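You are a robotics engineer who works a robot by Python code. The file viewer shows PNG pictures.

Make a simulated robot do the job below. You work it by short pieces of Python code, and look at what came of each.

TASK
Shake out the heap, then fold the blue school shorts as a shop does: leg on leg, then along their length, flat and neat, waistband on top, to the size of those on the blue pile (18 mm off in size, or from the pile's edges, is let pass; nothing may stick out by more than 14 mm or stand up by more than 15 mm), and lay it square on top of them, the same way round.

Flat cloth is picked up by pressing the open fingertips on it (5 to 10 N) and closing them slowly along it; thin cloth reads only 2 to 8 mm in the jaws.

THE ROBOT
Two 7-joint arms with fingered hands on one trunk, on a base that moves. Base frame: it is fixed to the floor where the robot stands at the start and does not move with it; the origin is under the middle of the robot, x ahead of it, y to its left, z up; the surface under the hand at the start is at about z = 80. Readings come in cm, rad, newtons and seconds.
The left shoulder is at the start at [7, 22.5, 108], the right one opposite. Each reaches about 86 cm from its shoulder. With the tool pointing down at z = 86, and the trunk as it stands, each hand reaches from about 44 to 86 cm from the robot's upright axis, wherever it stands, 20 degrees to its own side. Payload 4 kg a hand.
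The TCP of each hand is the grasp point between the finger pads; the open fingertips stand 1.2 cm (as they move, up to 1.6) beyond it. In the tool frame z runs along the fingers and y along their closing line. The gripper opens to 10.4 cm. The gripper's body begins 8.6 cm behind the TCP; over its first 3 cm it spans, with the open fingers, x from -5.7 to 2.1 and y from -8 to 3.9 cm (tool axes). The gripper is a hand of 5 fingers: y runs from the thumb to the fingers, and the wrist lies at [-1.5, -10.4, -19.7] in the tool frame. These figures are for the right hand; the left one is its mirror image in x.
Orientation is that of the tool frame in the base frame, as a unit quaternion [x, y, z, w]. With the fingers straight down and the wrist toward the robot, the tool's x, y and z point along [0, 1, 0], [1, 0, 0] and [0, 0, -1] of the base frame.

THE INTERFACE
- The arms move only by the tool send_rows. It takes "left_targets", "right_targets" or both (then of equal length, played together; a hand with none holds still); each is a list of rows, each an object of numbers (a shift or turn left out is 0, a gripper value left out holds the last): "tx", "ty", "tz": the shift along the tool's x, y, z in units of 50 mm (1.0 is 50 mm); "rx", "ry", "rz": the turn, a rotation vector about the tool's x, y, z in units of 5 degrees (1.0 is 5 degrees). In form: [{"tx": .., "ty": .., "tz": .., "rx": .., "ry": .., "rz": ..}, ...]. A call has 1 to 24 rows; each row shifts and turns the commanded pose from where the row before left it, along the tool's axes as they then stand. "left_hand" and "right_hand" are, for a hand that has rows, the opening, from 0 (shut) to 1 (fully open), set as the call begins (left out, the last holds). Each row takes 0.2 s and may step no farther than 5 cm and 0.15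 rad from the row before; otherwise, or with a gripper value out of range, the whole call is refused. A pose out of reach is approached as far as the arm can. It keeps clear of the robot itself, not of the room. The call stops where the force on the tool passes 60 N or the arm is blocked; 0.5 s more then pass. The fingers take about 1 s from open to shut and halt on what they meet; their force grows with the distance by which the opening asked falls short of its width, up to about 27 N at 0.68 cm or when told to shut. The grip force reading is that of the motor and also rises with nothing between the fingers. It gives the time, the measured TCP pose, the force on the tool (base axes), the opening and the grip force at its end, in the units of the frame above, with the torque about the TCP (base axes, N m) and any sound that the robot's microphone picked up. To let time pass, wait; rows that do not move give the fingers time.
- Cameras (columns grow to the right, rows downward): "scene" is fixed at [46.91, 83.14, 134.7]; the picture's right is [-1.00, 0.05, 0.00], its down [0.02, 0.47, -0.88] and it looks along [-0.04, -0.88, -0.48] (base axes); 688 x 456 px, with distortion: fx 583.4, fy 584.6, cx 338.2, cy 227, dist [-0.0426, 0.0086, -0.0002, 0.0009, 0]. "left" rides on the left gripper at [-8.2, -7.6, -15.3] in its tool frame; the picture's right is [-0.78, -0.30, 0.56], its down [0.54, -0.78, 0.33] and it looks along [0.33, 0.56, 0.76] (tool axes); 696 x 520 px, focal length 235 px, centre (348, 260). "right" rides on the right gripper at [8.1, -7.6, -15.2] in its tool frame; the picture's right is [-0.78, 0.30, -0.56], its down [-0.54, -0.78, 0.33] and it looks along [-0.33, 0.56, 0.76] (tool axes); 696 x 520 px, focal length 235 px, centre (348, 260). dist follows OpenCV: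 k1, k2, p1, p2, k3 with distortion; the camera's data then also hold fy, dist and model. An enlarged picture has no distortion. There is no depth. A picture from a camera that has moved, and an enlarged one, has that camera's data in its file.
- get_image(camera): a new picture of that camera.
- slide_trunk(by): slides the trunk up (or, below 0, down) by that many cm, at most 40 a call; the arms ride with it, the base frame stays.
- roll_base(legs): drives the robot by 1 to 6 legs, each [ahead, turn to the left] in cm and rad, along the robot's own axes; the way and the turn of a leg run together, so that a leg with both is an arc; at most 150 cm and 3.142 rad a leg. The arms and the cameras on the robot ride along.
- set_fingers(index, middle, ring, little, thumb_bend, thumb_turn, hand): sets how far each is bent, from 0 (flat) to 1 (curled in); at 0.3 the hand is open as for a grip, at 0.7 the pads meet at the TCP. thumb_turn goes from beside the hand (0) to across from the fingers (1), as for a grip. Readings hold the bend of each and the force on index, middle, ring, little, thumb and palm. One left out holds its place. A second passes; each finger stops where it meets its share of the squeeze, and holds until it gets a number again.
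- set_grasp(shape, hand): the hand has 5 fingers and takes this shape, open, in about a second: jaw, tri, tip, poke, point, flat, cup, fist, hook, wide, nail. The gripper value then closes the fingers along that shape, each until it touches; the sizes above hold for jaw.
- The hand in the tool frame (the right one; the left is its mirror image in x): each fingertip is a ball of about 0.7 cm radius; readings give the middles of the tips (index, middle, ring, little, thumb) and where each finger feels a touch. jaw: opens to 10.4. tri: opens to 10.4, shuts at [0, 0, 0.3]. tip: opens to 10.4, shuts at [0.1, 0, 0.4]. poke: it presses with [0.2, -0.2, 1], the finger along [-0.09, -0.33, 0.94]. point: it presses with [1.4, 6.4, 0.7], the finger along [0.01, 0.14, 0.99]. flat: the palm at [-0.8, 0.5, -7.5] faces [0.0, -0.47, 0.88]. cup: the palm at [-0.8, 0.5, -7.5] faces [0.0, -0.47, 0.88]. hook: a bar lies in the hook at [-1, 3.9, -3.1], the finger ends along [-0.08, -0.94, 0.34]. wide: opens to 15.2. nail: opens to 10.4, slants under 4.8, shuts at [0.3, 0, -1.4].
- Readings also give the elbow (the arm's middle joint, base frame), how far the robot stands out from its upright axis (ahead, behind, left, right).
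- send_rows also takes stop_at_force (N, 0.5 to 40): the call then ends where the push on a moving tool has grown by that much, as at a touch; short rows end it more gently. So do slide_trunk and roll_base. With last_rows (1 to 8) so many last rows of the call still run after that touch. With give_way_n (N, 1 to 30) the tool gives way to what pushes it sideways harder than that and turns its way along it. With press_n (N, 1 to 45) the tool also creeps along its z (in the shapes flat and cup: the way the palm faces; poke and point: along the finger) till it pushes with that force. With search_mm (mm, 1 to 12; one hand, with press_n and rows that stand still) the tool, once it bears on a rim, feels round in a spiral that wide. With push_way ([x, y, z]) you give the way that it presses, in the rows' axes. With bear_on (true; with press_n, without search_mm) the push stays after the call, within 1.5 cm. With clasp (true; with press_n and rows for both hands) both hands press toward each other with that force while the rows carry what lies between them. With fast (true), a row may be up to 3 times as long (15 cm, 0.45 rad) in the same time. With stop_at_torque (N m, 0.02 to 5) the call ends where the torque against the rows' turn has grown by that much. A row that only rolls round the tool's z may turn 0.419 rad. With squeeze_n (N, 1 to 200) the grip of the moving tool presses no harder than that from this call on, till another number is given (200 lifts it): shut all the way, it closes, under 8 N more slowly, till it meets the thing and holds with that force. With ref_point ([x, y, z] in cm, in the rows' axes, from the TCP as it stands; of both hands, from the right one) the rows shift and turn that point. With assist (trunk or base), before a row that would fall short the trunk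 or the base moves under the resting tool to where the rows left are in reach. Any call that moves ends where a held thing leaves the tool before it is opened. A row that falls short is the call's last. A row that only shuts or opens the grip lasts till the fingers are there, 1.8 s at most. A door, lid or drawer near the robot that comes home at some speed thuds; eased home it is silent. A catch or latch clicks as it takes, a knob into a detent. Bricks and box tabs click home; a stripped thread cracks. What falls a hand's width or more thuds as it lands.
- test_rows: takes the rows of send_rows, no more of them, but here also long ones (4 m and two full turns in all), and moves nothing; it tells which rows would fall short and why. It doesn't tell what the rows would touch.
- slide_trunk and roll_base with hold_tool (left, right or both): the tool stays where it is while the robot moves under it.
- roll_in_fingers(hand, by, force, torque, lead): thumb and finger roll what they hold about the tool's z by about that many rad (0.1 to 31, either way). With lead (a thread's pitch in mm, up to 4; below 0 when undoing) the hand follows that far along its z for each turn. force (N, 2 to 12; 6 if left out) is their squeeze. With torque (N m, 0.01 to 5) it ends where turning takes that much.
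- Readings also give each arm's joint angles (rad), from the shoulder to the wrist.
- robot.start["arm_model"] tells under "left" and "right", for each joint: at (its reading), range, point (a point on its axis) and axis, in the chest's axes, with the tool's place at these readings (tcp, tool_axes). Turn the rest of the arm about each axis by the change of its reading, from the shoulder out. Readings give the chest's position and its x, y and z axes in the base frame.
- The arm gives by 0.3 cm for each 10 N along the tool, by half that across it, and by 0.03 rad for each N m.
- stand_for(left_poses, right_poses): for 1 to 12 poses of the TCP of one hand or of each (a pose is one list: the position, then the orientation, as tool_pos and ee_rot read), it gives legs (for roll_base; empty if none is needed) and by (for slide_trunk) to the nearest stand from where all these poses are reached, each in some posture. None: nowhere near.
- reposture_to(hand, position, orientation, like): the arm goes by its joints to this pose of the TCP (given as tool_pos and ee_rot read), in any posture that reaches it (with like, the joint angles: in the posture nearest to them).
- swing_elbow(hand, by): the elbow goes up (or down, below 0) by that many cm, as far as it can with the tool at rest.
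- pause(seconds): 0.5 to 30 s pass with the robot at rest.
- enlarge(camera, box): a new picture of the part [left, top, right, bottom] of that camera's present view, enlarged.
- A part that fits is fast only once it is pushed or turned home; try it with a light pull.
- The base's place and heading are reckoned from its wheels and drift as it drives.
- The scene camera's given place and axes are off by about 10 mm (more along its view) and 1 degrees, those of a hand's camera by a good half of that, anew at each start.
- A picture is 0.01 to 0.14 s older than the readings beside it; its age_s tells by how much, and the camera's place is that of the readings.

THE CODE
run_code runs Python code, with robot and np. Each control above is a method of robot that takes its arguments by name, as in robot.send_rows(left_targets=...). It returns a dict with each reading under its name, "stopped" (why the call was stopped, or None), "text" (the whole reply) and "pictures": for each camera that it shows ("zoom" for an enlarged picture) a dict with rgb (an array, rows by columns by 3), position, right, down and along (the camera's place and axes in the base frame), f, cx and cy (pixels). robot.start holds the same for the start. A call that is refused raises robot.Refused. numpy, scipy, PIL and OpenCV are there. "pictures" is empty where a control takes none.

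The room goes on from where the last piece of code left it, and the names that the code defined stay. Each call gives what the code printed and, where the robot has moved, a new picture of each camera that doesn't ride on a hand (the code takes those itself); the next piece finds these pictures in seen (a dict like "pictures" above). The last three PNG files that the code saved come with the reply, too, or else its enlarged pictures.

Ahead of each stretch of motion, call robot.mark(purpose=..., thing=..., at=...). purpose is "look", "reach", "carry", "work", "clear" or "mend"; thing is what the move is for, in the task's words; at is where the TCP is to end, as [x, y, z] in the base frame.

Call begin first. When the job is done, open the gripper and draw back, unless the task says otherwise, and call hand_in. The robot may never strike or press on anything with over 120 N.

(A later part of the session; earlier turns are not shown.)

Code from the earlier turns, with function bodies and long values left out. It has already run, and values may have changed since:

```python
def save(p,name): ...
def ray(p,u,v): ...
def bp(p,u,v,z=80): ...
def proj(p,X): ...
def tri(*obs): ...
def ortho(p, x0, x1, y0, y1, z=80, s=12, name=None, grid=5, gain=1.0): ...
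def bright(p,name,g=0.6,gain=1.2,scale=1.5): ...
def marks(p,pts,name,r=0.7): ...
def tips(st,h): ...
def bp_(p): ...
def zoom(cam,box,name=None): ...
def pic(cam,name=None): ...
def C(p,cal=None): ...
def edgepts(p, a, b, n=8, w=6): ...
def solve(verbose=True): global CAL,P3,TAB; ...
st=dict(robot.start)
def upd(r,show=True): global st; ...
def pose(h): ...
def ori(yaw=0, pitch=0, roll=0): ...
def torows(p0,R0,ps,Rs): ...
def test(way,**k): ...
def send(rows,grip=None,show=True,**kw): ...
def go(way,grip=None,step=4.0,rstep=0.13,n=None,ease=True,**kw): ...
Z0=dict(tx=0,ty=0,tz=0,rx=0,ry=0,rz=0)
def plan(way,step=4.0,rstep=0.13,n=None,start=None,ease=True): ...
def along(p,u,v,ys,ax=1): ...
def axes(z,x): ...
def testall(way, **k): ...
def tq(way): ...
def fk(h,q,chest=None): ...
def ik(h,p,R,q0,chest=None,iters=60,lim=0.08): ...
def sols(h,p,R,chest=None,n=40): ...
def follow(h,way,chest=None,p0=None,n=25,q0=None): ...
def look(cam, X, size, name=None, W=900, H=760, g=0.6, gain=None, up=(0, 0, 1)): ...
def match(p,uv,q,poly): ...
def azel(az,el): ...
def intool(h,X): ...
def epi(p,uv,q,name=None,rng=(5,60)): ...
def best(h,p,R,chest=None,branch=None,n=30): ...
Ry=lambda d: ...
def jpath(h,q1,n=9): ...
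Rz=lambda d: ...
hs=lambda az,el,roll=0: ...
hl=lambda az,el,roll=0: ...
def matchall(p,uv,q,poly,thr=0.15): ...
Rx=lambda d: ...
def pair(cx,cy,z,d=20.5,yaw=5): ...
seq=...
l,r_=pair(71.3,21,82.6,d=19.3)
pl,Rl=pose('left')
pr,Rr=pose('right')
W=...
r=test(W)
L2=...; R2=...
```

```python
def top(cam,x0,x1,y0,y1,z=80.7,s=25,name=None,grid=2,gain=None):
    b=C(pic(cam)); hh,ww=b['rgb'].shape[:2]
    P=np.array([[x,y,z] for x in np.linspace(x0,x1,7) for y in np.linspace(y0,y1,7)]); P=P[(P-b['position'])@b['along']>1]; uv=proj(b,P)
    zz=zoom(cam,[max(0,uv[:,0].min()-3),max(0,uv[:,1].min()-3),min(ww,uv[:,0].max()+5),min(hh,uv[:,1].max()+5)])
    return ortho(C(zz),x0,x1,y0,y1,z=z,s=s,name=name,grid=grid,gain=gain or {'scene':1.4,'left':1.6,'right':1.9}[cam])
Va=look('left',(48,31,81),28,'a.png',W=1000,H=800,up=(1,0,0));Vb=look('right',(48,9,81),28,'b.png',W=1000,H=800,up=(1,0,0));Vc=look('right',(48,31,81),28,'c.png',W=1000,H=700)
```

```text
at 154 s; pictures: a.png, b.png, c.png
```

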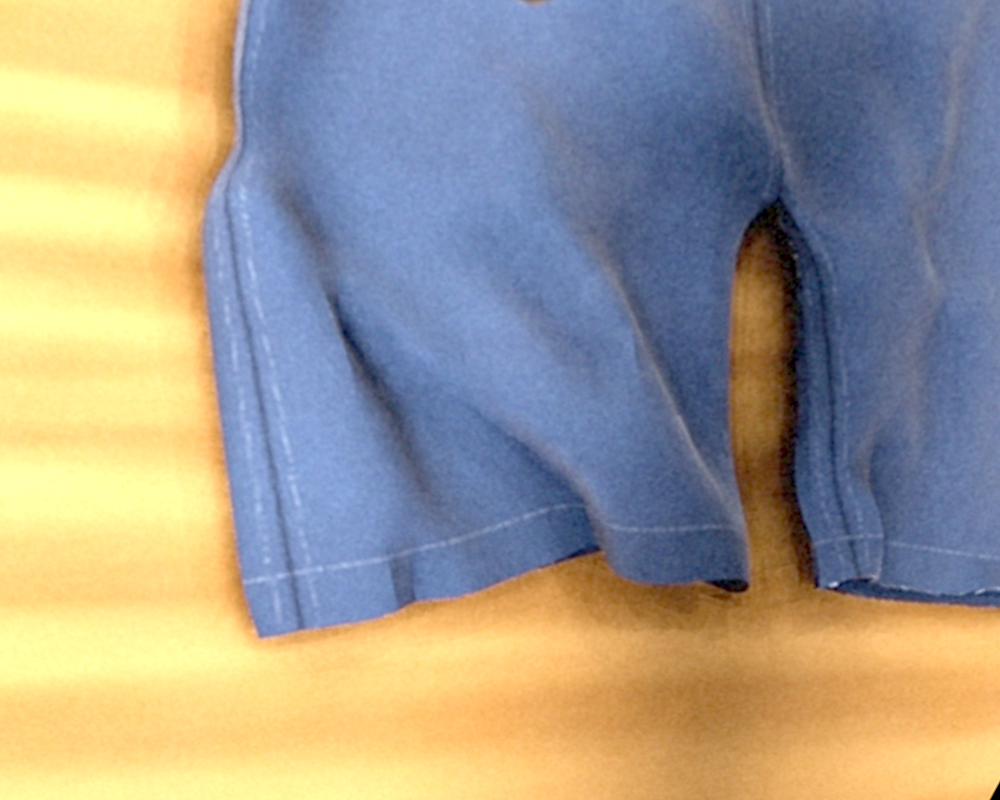

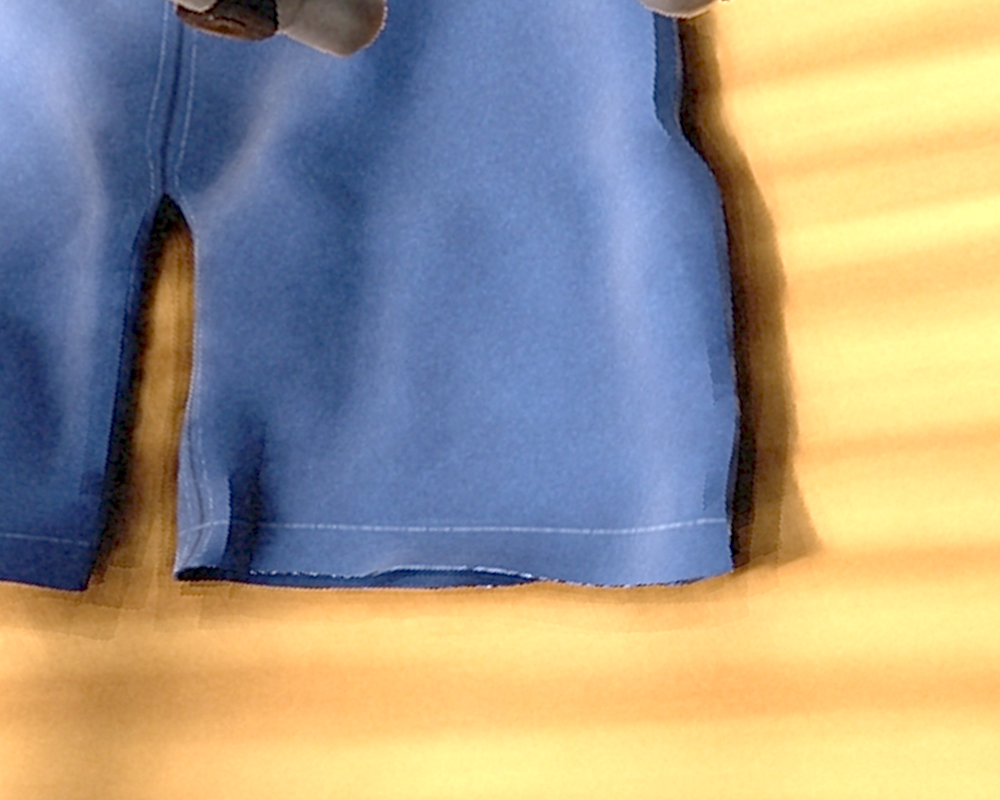

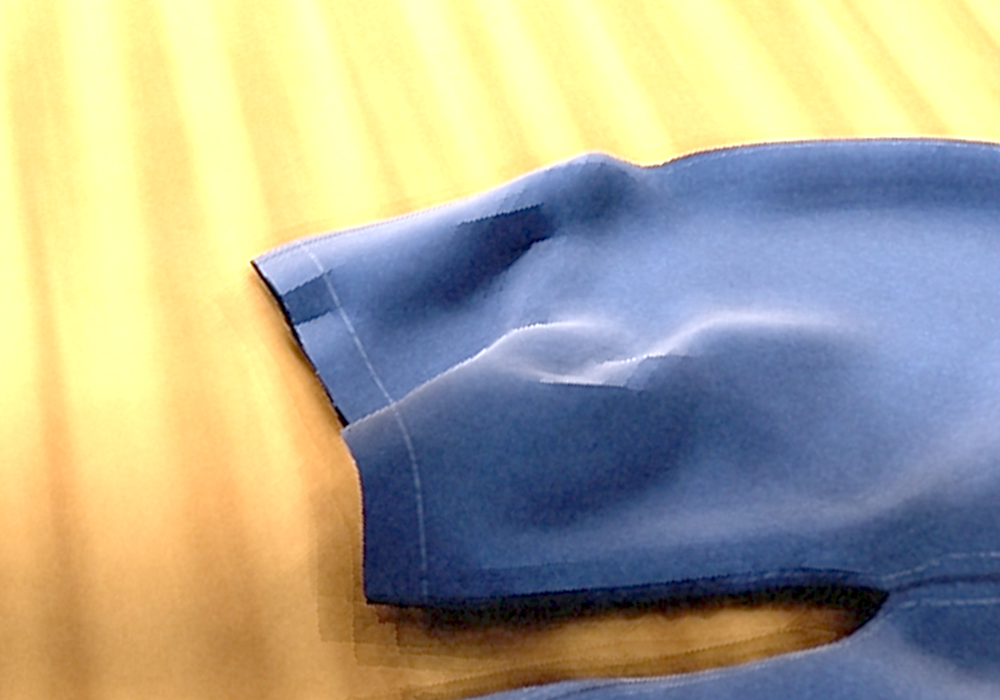

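```python
Vd=look('left',(48,5,81),22,'a.png',W=1000,H=700)
Ve=look('scene',(45,5,81),22,'b.png',W=1000,H=600)
print('L outer',tri((Va,258,637),(Vc,252,262)),'kink',tri((Va,208,210),(Vc,595,153)),'inner',tri((Va,747,587),(Vc,366,603)))
```

```text
L outer (array([41.51, 37.45, 79.88]), [0.11, 0.11]) kink (array([52.55, 39.45, 80.74]), [0.25, 0.25]) inner (array([43.01, 22.71, 81.2 ]), [0.02, 0.02])
at 154 s; pictures: a.png, b.png
```

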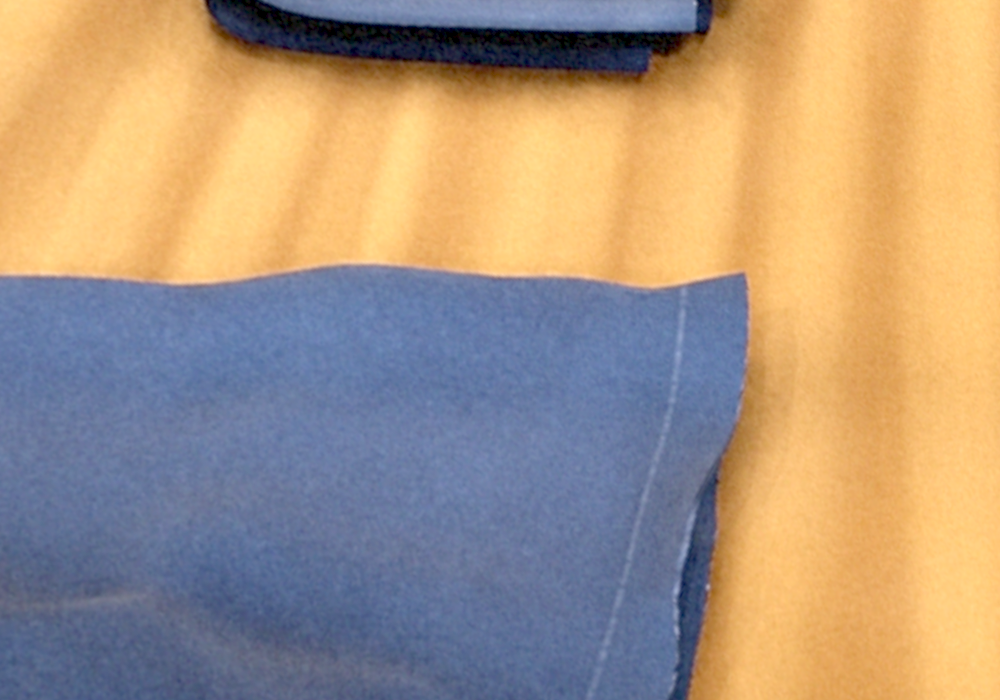

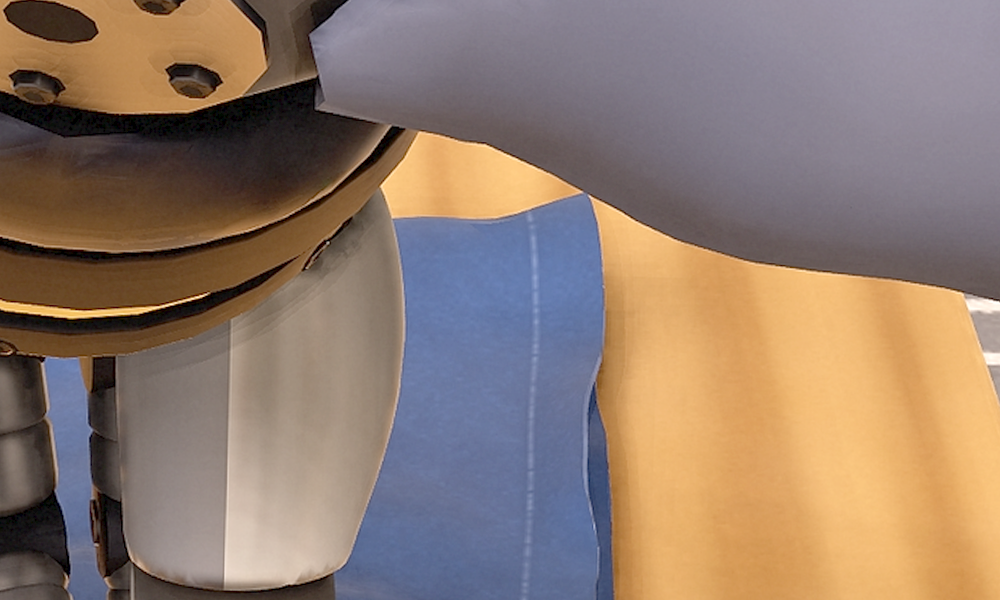

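```python
print('R outer',tri((Vb,733,570),(Vd,745,273),(Ve,586,193)))
KEEP=dict(Va=Va,Vb=Vb,Vc=Vc,Vd=Vd,L=L2,R=R2)
GL=np.array([43.9,36.8,82.4]);GR=np.array([45.2,3.2,82.4])
robot.mark(purpose='reach',thing='outer hem corners of the shorts',at=GL.tolist())
upd(robot.slide_trunk(by=-10))
W={'left':[(GL+[0.5,0.3,3.5],ori(-83)),(GL,ori(-83))],'right':[(GR+[0.5,-0.3,3.5],ori(90)),(GR,ori(90))]}
r=test(W,step=2.5)
if 'every row' in r['text']:
    go(W,grip={'left':0.42,'right':0.42},step=2.5)
    print(st['left_joint angles'],st['right_joint angles'])
    Vl=look('left',GL-[0,0,2],16,'a.png',W=900,H=700);Vr=look('right',GR-[0,0,2],16,'b.png',W=900,H=700)
```

```text
R outer (array([42.98,  2.34, 81.94]), [0.05, 0.13, 0.1])
t 155.5 stopped None
  left [49.79, 43.26, 90.8] F [2.7, -0.4, -2.0] open 3.3 grip 0.0 ff [0.0, 0.0, 0.0, 0.0, 0.0, 0.0]
  right [50.03, 0.95, 91.02] F [-0.1, -3.1, -0.5] open 3.56 grip 0.1 ff [0.0, 0.0, 0.0, 0.0, 0.0, 0.0]
7 every row is in reach
left fingertips at the last pose, as now bent (base frame): [[43.7, 34.4, 81.9], [45.3, 34.6, 81.9], [47.0, 34.7, 82.3], [48.4, 34.7, 83.5], [43.7, 39.3, 82.0]]
right fingertips at the last pose, as now bent (base frame): [[44.6, 5.7, 81.9], [46.3, 5.7, 81.9], [48.0, 5.7, 82.3], [49.4, 5.9, 83.5], [45.2, 0.7, 82.0]]
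t 157.3 stopped None
  left [43.92, 36.86, 82.21] F [3.2, 0.5, -1.6] open 4.16 grip 0.0 ff [0.0, 0.0, 0.0, 0.1, 0.0, 0.1]
  right [45.27, 3.26, 82.28] F [-2.0, -2.5, 2.8] open 4.39 grip 0.1 ff [0.0, 0.0, 0.1, 0.0, 0.0, 0.0]
[0.719, 1.347, -0.756, 1.712, 2.002, -1.325, -1.229] [1.527, 0.497, -1.7, 1.803, 1.71, -0.81, -0.351]
at 157 s; pictures: scene, a.png, b.png
```

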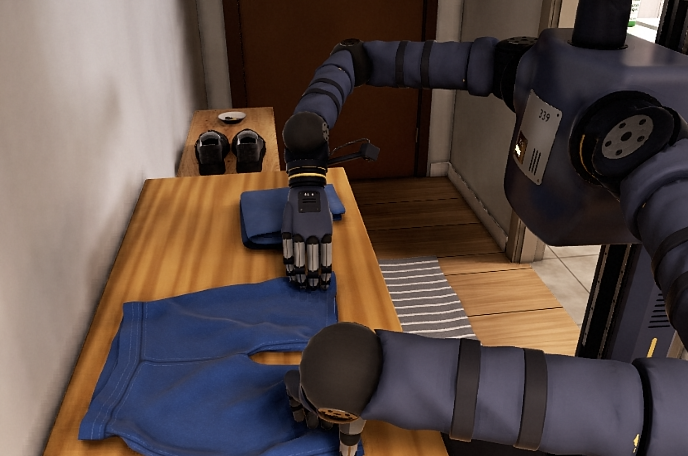

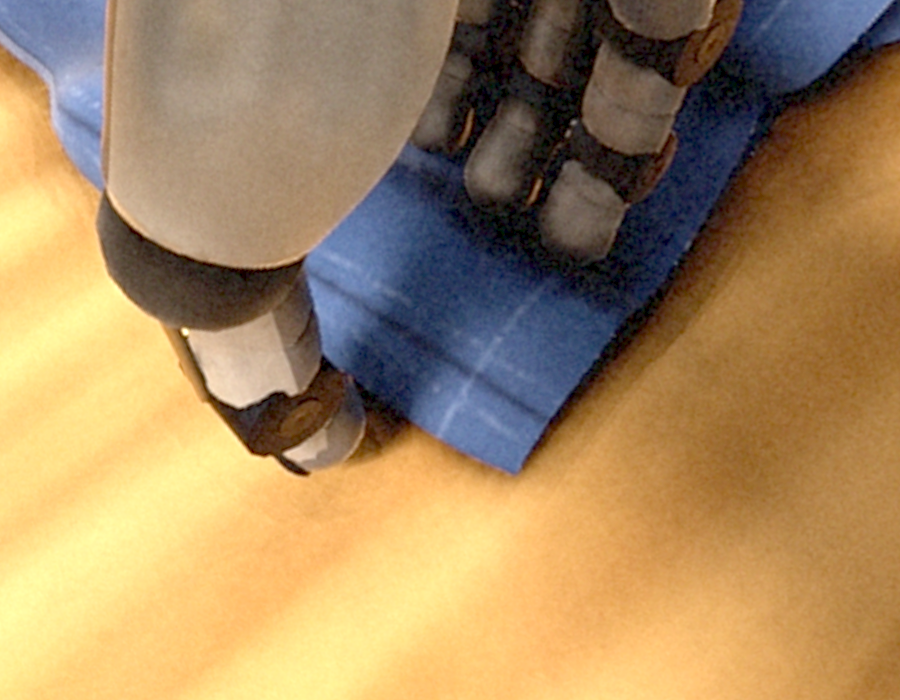

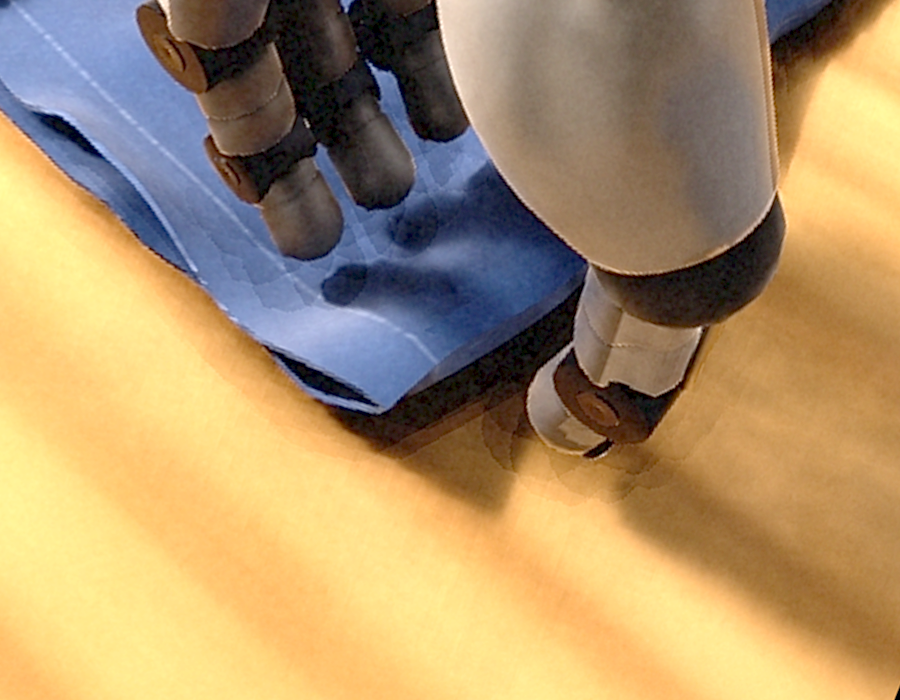

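```python
robot.mark(purpose='work',thing='pinch the outer hem corners',at=[43.9,36.8,81.3])
upd(robot.send_rows(left_targets=[Z0]*6,right_targets=[Z0]*6,press_n=7))
upd(robot.send_rows(left_targets=[Z0]*6,right_targets=[Z0]*6,press_n=7,left_hand=0.0,right_hand=0.0))
print(st['left_fingertips'],st['right_fingertips'])
Vl=look('left',GL-[0,0,1],16,'a.png',W=900,H=700,gain=2.2);Vr=look('right',GR-[0,0,1],16,'b.png',W=900,H=700,gain=2.5)
```

```text
t 158.8 stopped None
  left [43.99, 36.73, 81.32] F [3.2, 0.6, 7.3] open 4.22 grip 0.0 ff [0.0, 0.0, 0.0, 0.0, 0.0, 0.0]
  right [45.13, 3.12, 81.62] F [-0.1, -2.1, 1.4] open 4.39 grip 0.0 ff [0.1, 0.0, 0.1, 0.0, 0.0, 0.0]
t 162.4 stopped None
  left [43.97, 36.71, 81.49] F [4.2, -0.8, 6.7] open 0.0 grip 26.9 ff [0.1, 0.0, 0.0, 0.0, 0.1, 0.0]
  right [45.16, 3.15, 81.39] F [-1.0, -2.1, 6.0] open 0.0 grip 26.9 ff [0.0, 0.0, 0.0, 0.0, 0.1, 0.0]
[[-0.64, 0.76, 0.5], [1.11, 0.52, 0.52], [2.79, 0.0, 0.06], [4.27, 0.14, -1.27], [-0.05, -0.57, 0.36]] [[0.7, 0.45, 0.52], [-1.33, 0.27, 0.42], [-2.84, 0.0, 0.07], [-4.24, 0.25, -1.17], [0.0, -0.8, 0.33]]
at 163 s; pictures: scene, a.png, b.png
```

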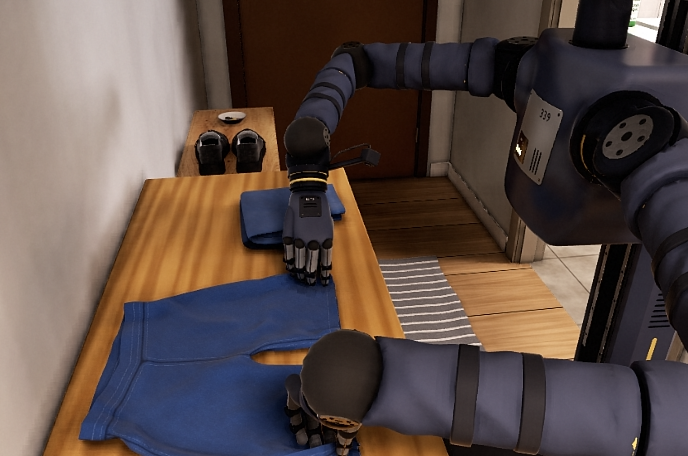

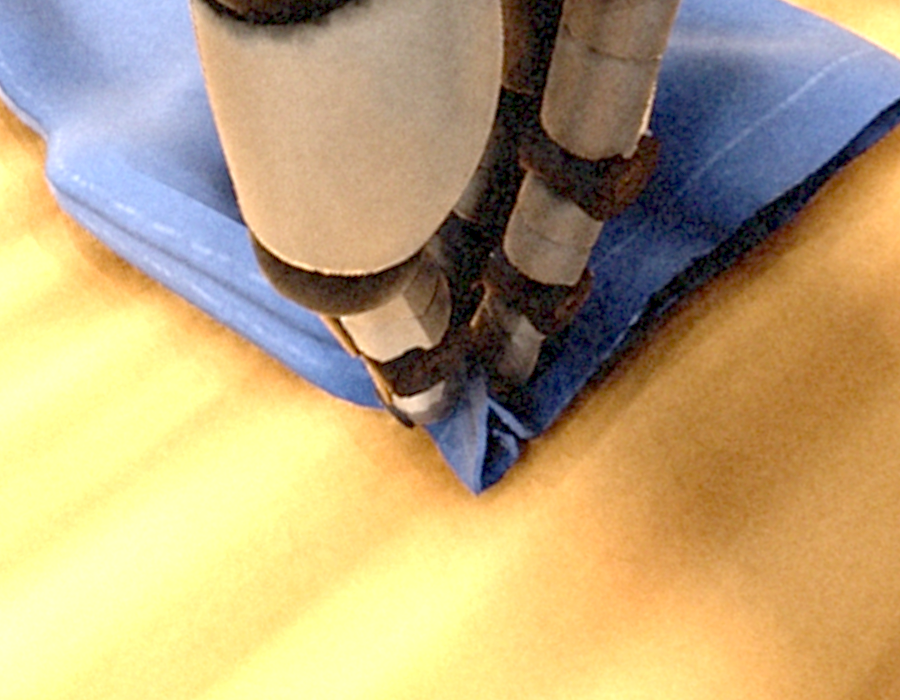

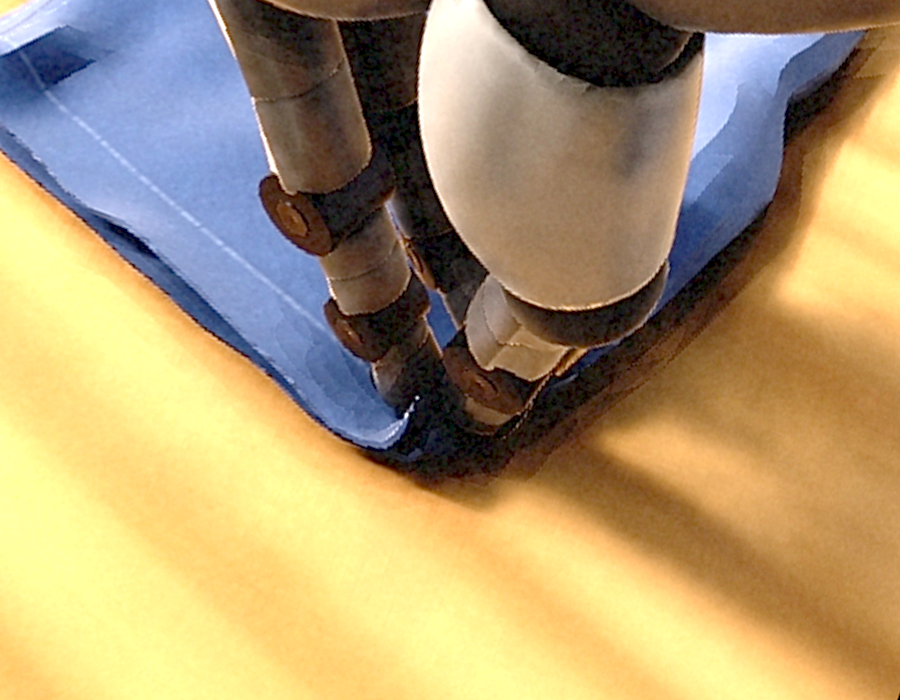

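```python
pl,Rl=pose('left');pr,Rr=pose('right')
robot.mark(purpose='work',thing='draw the legs of the shorts straight',at=[44.0,39.2,82.2])
W={'left':[(pl+[0,0.5,0.9],Rl),((44.0,39.2,82.3),Rl)],'right':[(pr+[0,-0.4,0.9],Rr),((45.2,1.0,82.3),Rr)]}
go(W,step=1.0)
S2=pic('scene');ortho(C(S2),28,80,-12,50,z=80.7,s=15,name='a.png',gain=1.3)
Vl=look('left',(52,28,81),40,'b.png',W=1000,H=700);Vr=look('right',(52,12,81),40,'c.png',W=1000,H=700)
```

```text
t 164.3 stopped None
  left [44.03, 39.33, 81.83] F [4.3, -1.0, -1.2] open 0.0 grip 27.1 ff [0.0, 0.0, 0.0, 0.0, 0.0, 0.0]
  right [45.29, 1.04, 81.95] F [-0.7, -0.6, 1.4] open 0.0 grip 27.3 ff [0.1, 0.0, 0.1, 0.0, 0.0, 0.0]
at 164 s; pictures: scene, a.png, b.png, c.png
```

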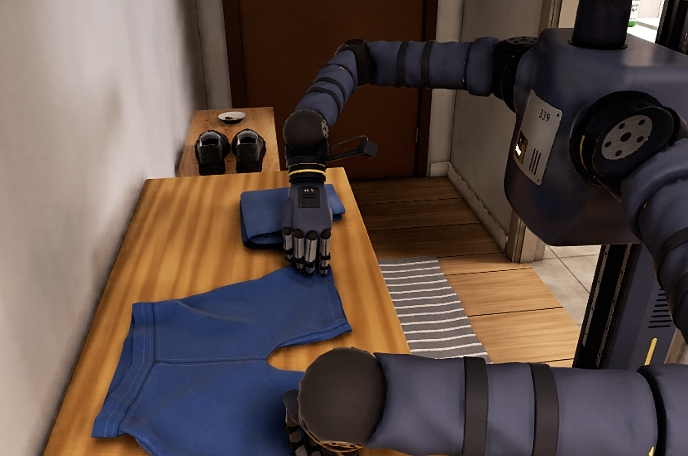

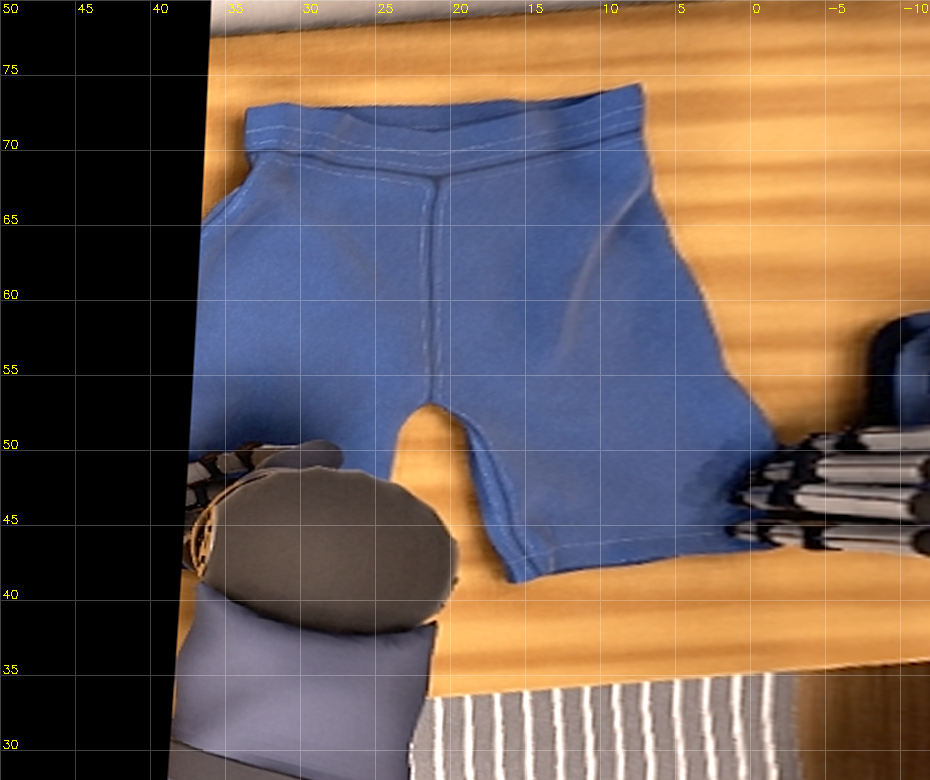

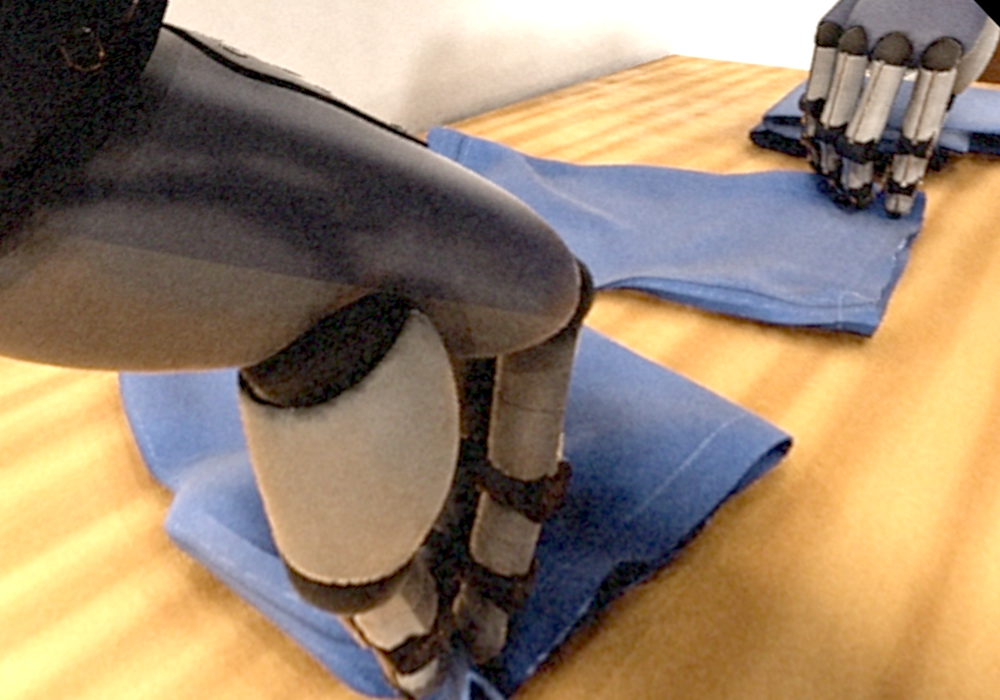

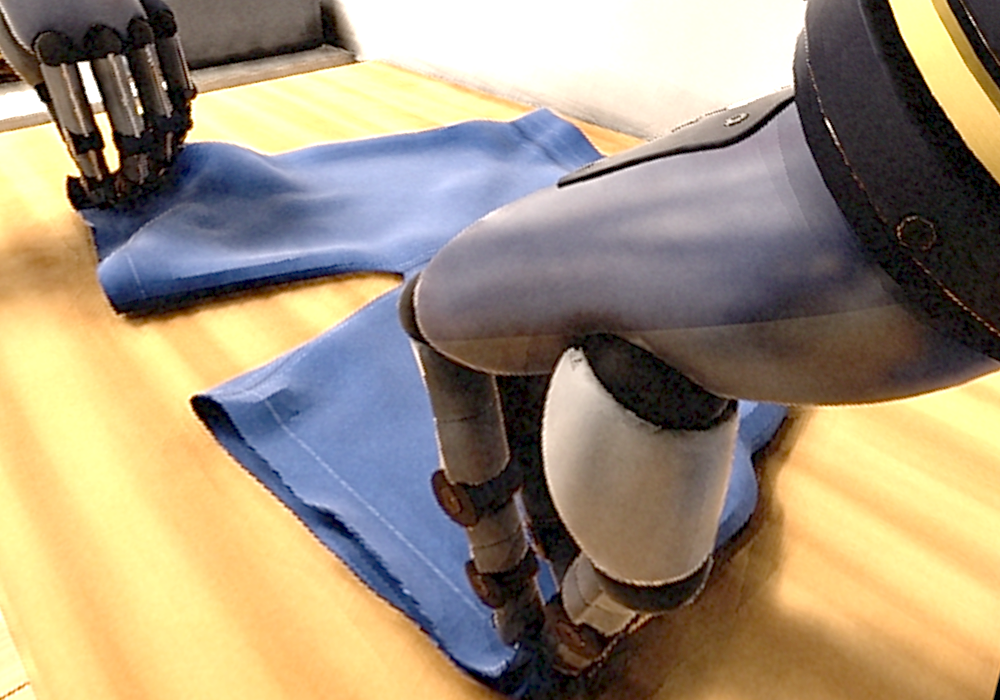

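```python
robot.mark(purpose='work',thing='draw the legs of the shorts straight',at=[39.0,38.7,82.0])
W={'left':[((38.9,38.7,82.1),Rl)],'right':[((39.9,1.7,82.1),Rr)]}
go(W,step=1.3)
S2=pic('scene');ortho(C(S2),28,80,-12,50,z=80.7,s=15,name='a.png',gain=1.3)
Vl=look('left',(47,30,81),44,'b.png',W=1000,H=800);Vr=look('right',(47,14,81),44,'c.png',W=1000,H=800)
```

```text
t 165.8 stopped None
  left [38.85, 38.65, 82.12] F [3.4, -0.6, -2.2] open 0.0 grip 27.1 ff [0.0, 0.0, 0.0, 0.0, 0.0, 0.0]
  right [39.83, 1.65, 82.14] F [2.1, -2.6, 0.9] open 0.0 grip 27.5 ff [0.1, 0.0, 0.0, 0.0, 0.0, 0.1]
at 166 s; pictures: scene, a.png, b.png, c.png
```

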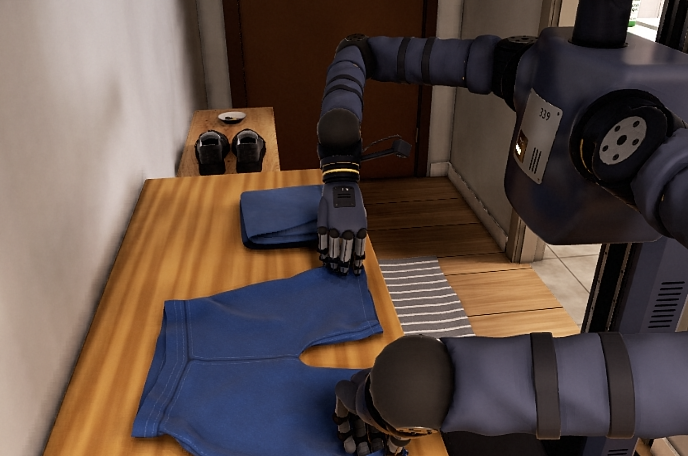

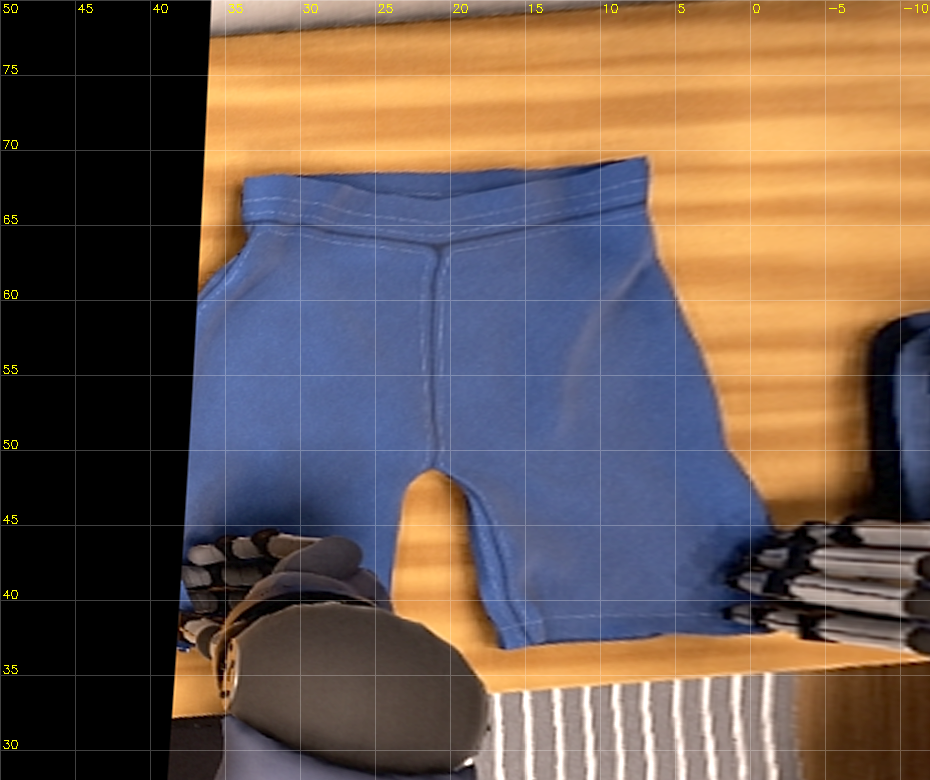

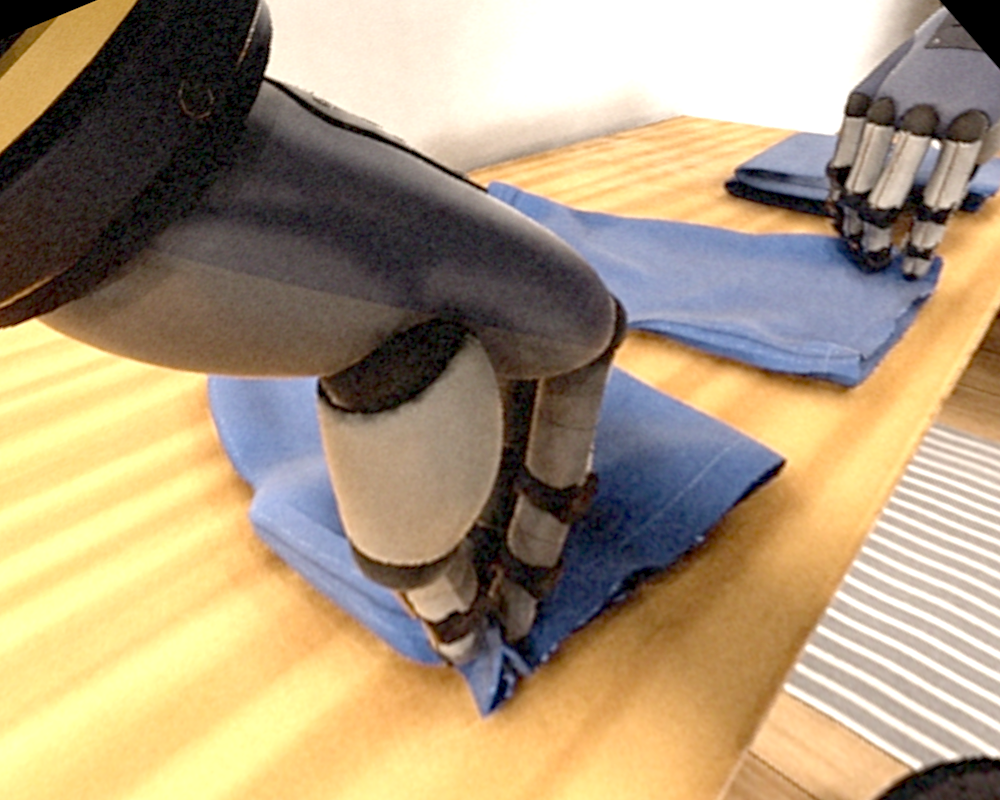

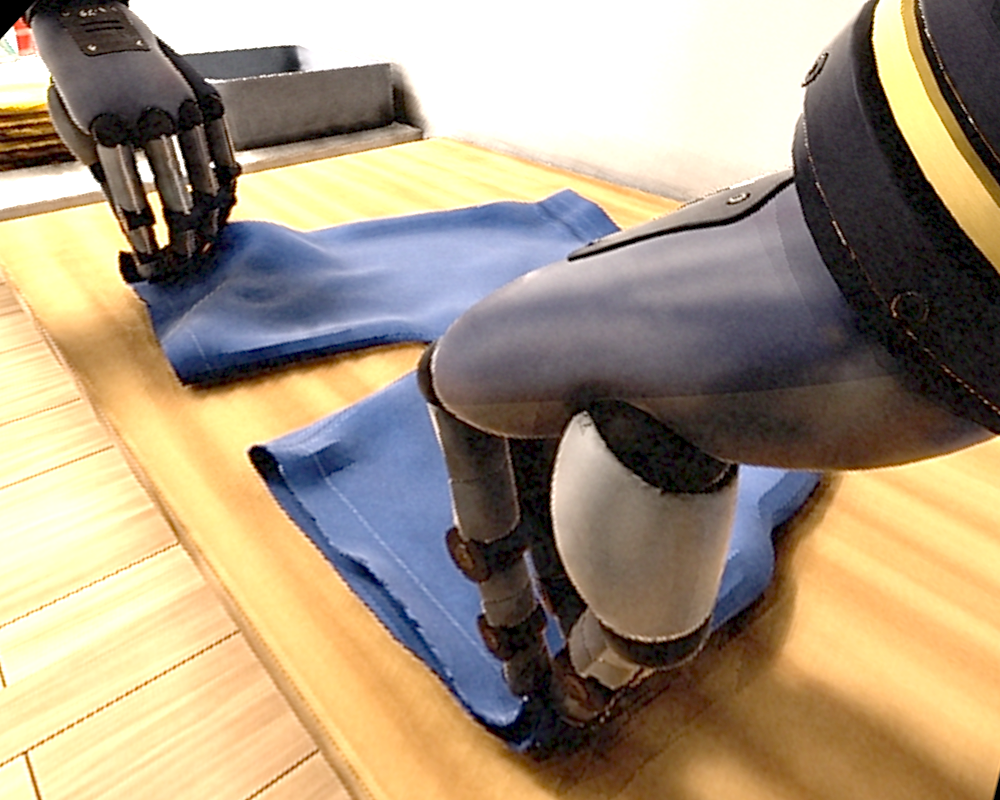

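```python
robot.mark(purpose='clear',thing='let go of the left hem corner',at=[39,40,90])
pl,Rl=pose('left')
send({'left':torows(pl,Rl,[pl+[0,0.2,0.1],pl+[0,0.6,0.2],pl+[0,1.0,0.3],pl+[0,1.2,0.5]],[Rl]*4)},grip={'left':0.3})
RW=Ry(-15)*ori(-88); GW=np.array([67.2,8.2,82.6])
W={'left':[((39.2,40.3,86),Rl),((50,34,96),RW)]}
robot.mark(purpose='reach',thing='right waistband corner of the shorts',at=GW.tolist())
go(W,grip={'left':0.42})
S2=pic('scene');ortho(C(S2),28,80,-12,50,z=80.7,s=15,name='a.png',gain=1.3)
L2=pic('left');ortho(C(L2),28,80,-12,50,z=80.7,s=15,name='b.png',gain=1.5)
Vr=look('right',(47,30,81),30,'c.png',W=1000,H=600)
```

```text
t 167.0 stopped None
  left [38.82, 39.84, 82.6] F [2.9, -0.1, -1.2] open 3.27 grip 0.0 ff [0.0, 0.0, 0.0, 0.1, 0.0, 0.1]
  right [39.86, 1.65, 82.13] F [1.5, -2.7, 2.0] open 0.0 grip 26.5 ff [0.0, 0.0, 0.1, 0.1, 0.0, 0.1]
t 168.9 stopped None
  left [50.04, 34.03, 95.98] F [2.9, -0.8, -2.2] open 4.42 grip 0.1 ff [0.0, 0.0, 0.1, 0.0, 0.0, 0.0]
  right [39.89, 1.68, 82.12] F [0.0, -2.1, 1.7] open 0.0 grip 26.9 ff [0.0, 0.0, 0.1, 0.0, 0.0, 0.0]
at 169 s; pictures: scene, a.png, b.png, c.png
```

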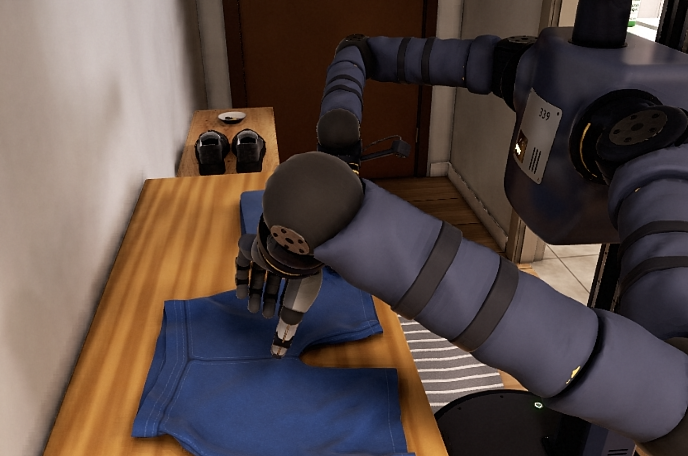

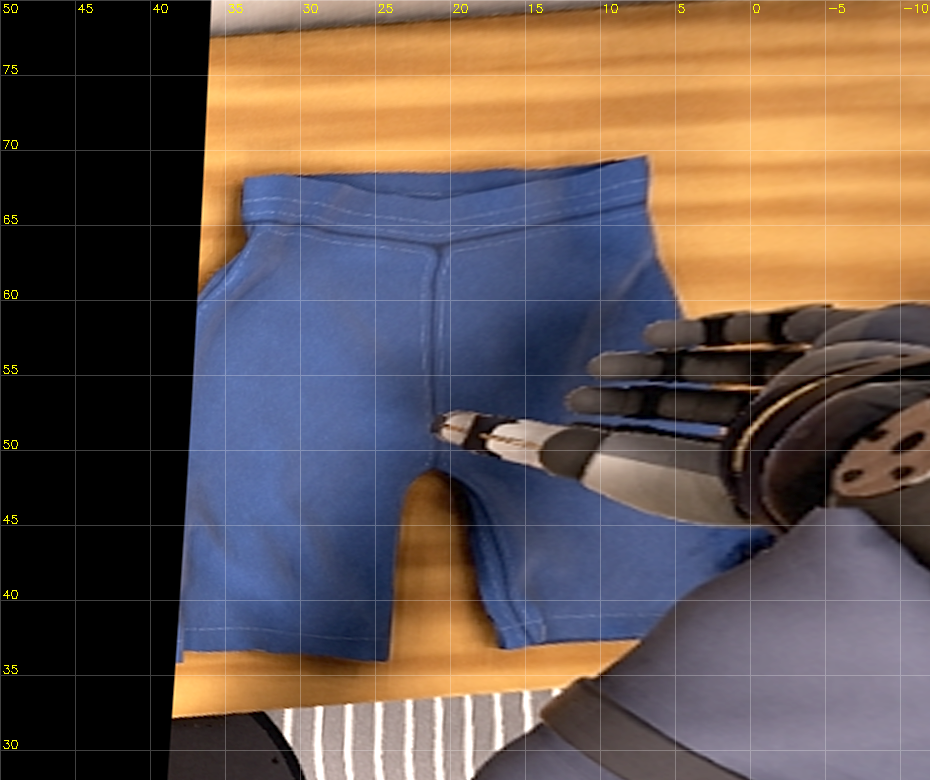

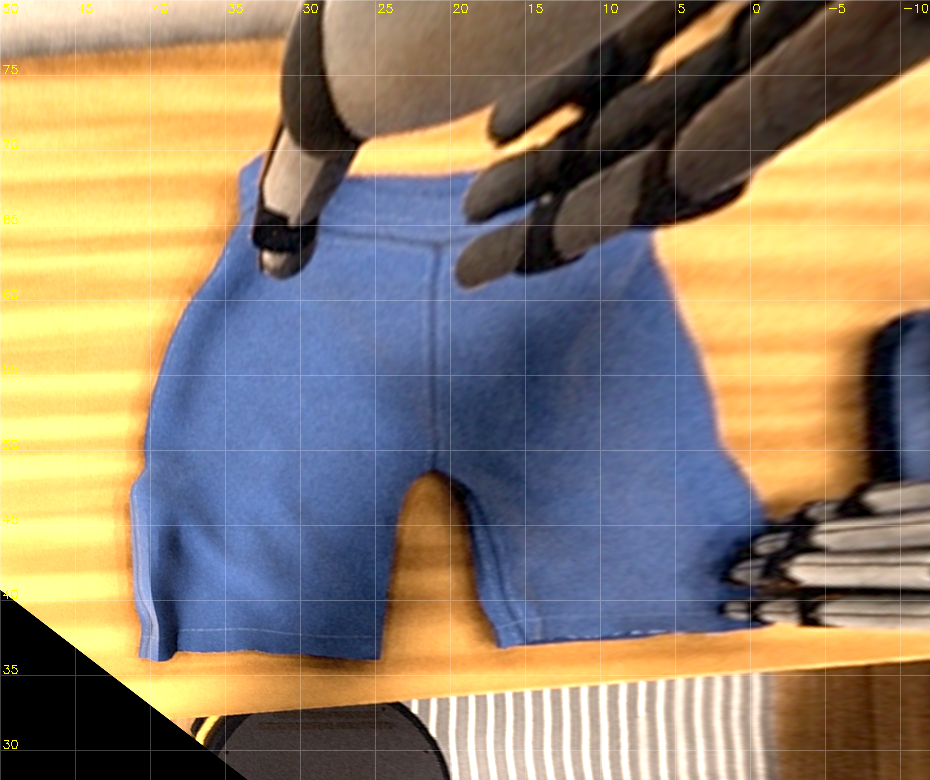

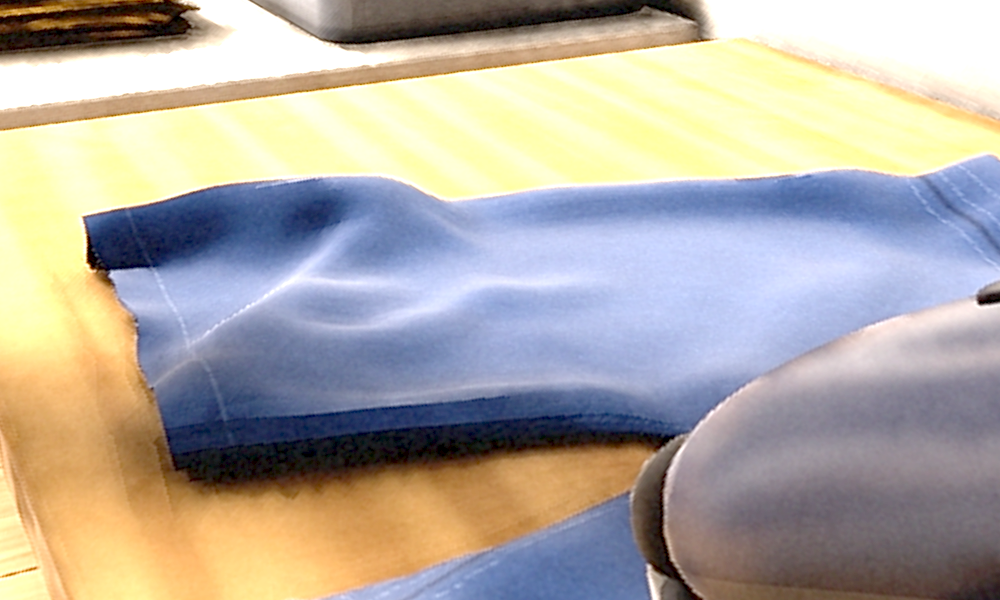

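```python
Vl=look('left',(41,37,81),18,'a.png',W=1000,H=800,up=(1,0,0),gain=2);Vr=look('right',(41,38,81),16,'b.png',W=1000,H=500);Vs=look('scene',(38,34,81),14,'c.png',W=1000,H=600)
```

```text
at 169 s; pictures: a.png, b.png, c.png
```

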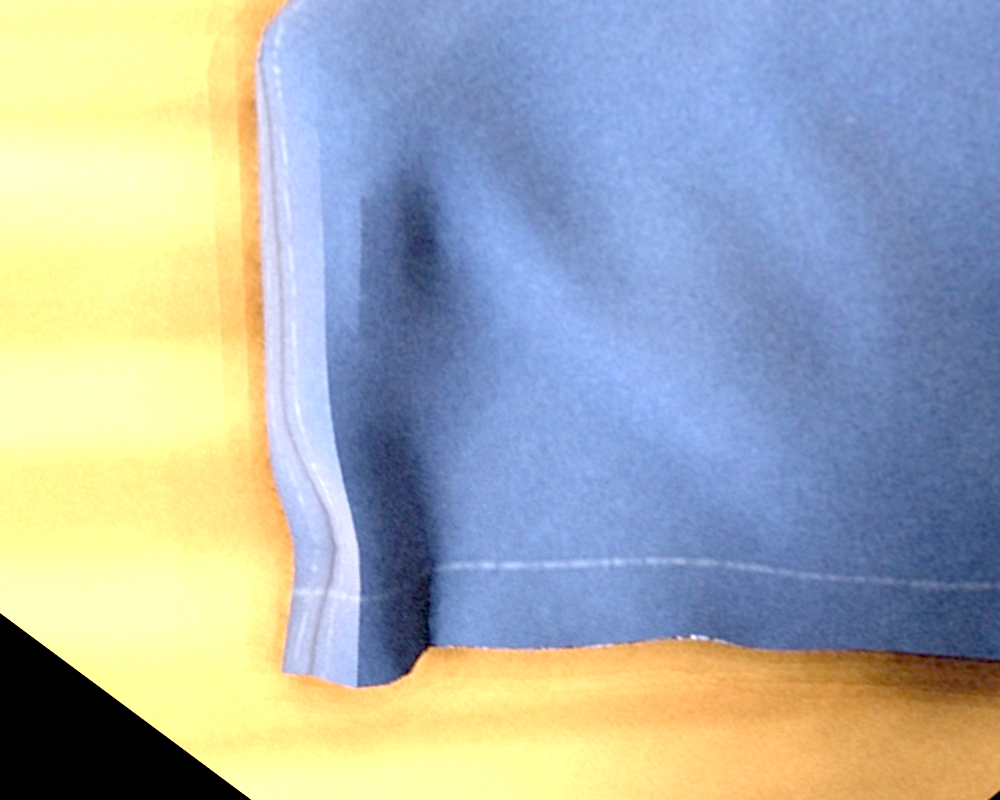

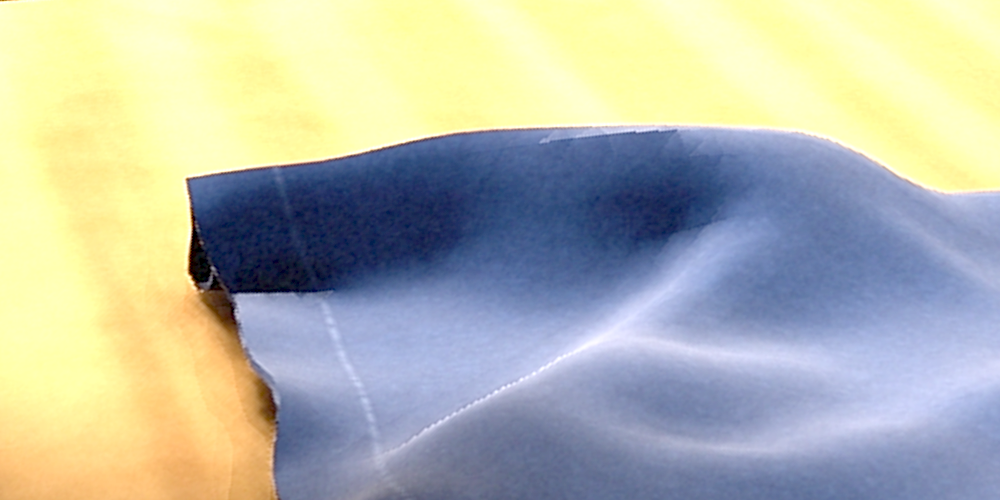

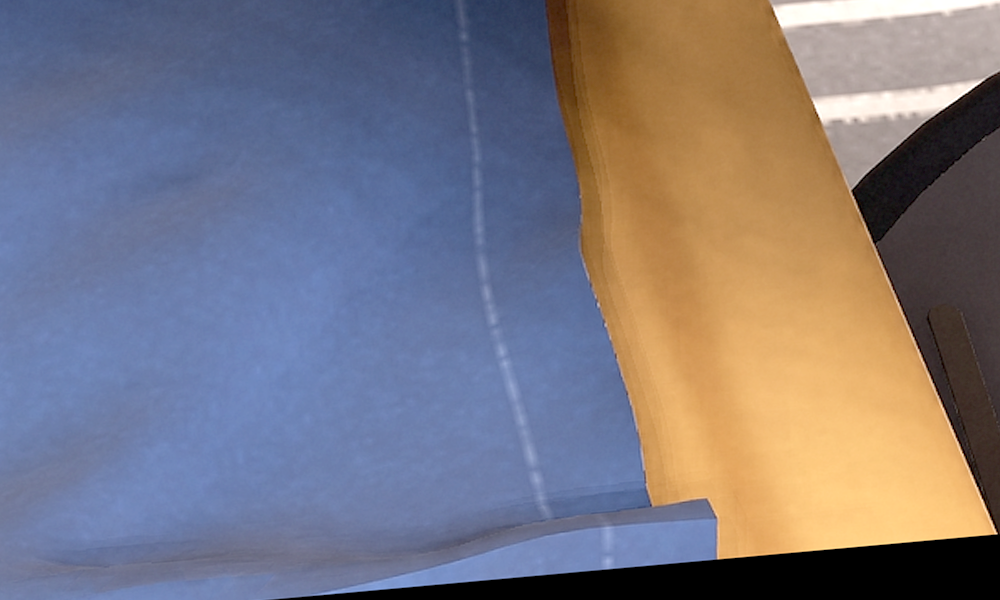

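```python
print(tri((Vl,358,687),(Vr,188,179)),tri((Vl,358,687),(Vr,188,179),(Vs,712,503)))
print(match(Vr,(480,131),Vl,[(358,687),(358,550),(335,440),(322,250),(310,100)]),match(Vr,(750,129),Vl,[(358,687),(358,550),(335,440),(322,250),(310,100),(280,30)]))
print('foot',tri((Vl,430,647),(Vr,233,293)))
```

```text
(array([36.13, 39.62, 82.  ]), [0.08, 0.08]) (array([36.13, 39.44, 82.18]), [0.21, 0.14, 0.21])
(array([41.1 , 40.14, 82.31]), np.float64(0.0), array([331., 385.])) (array([45.84, 40.5 , 81.92]), np.float64(0.01), array([311., 113.]))
foot (array([36.65, 38.18, 80.54]), [0.07, 0.07])
at 169 s; pictures: none, as the robot has not moved
```

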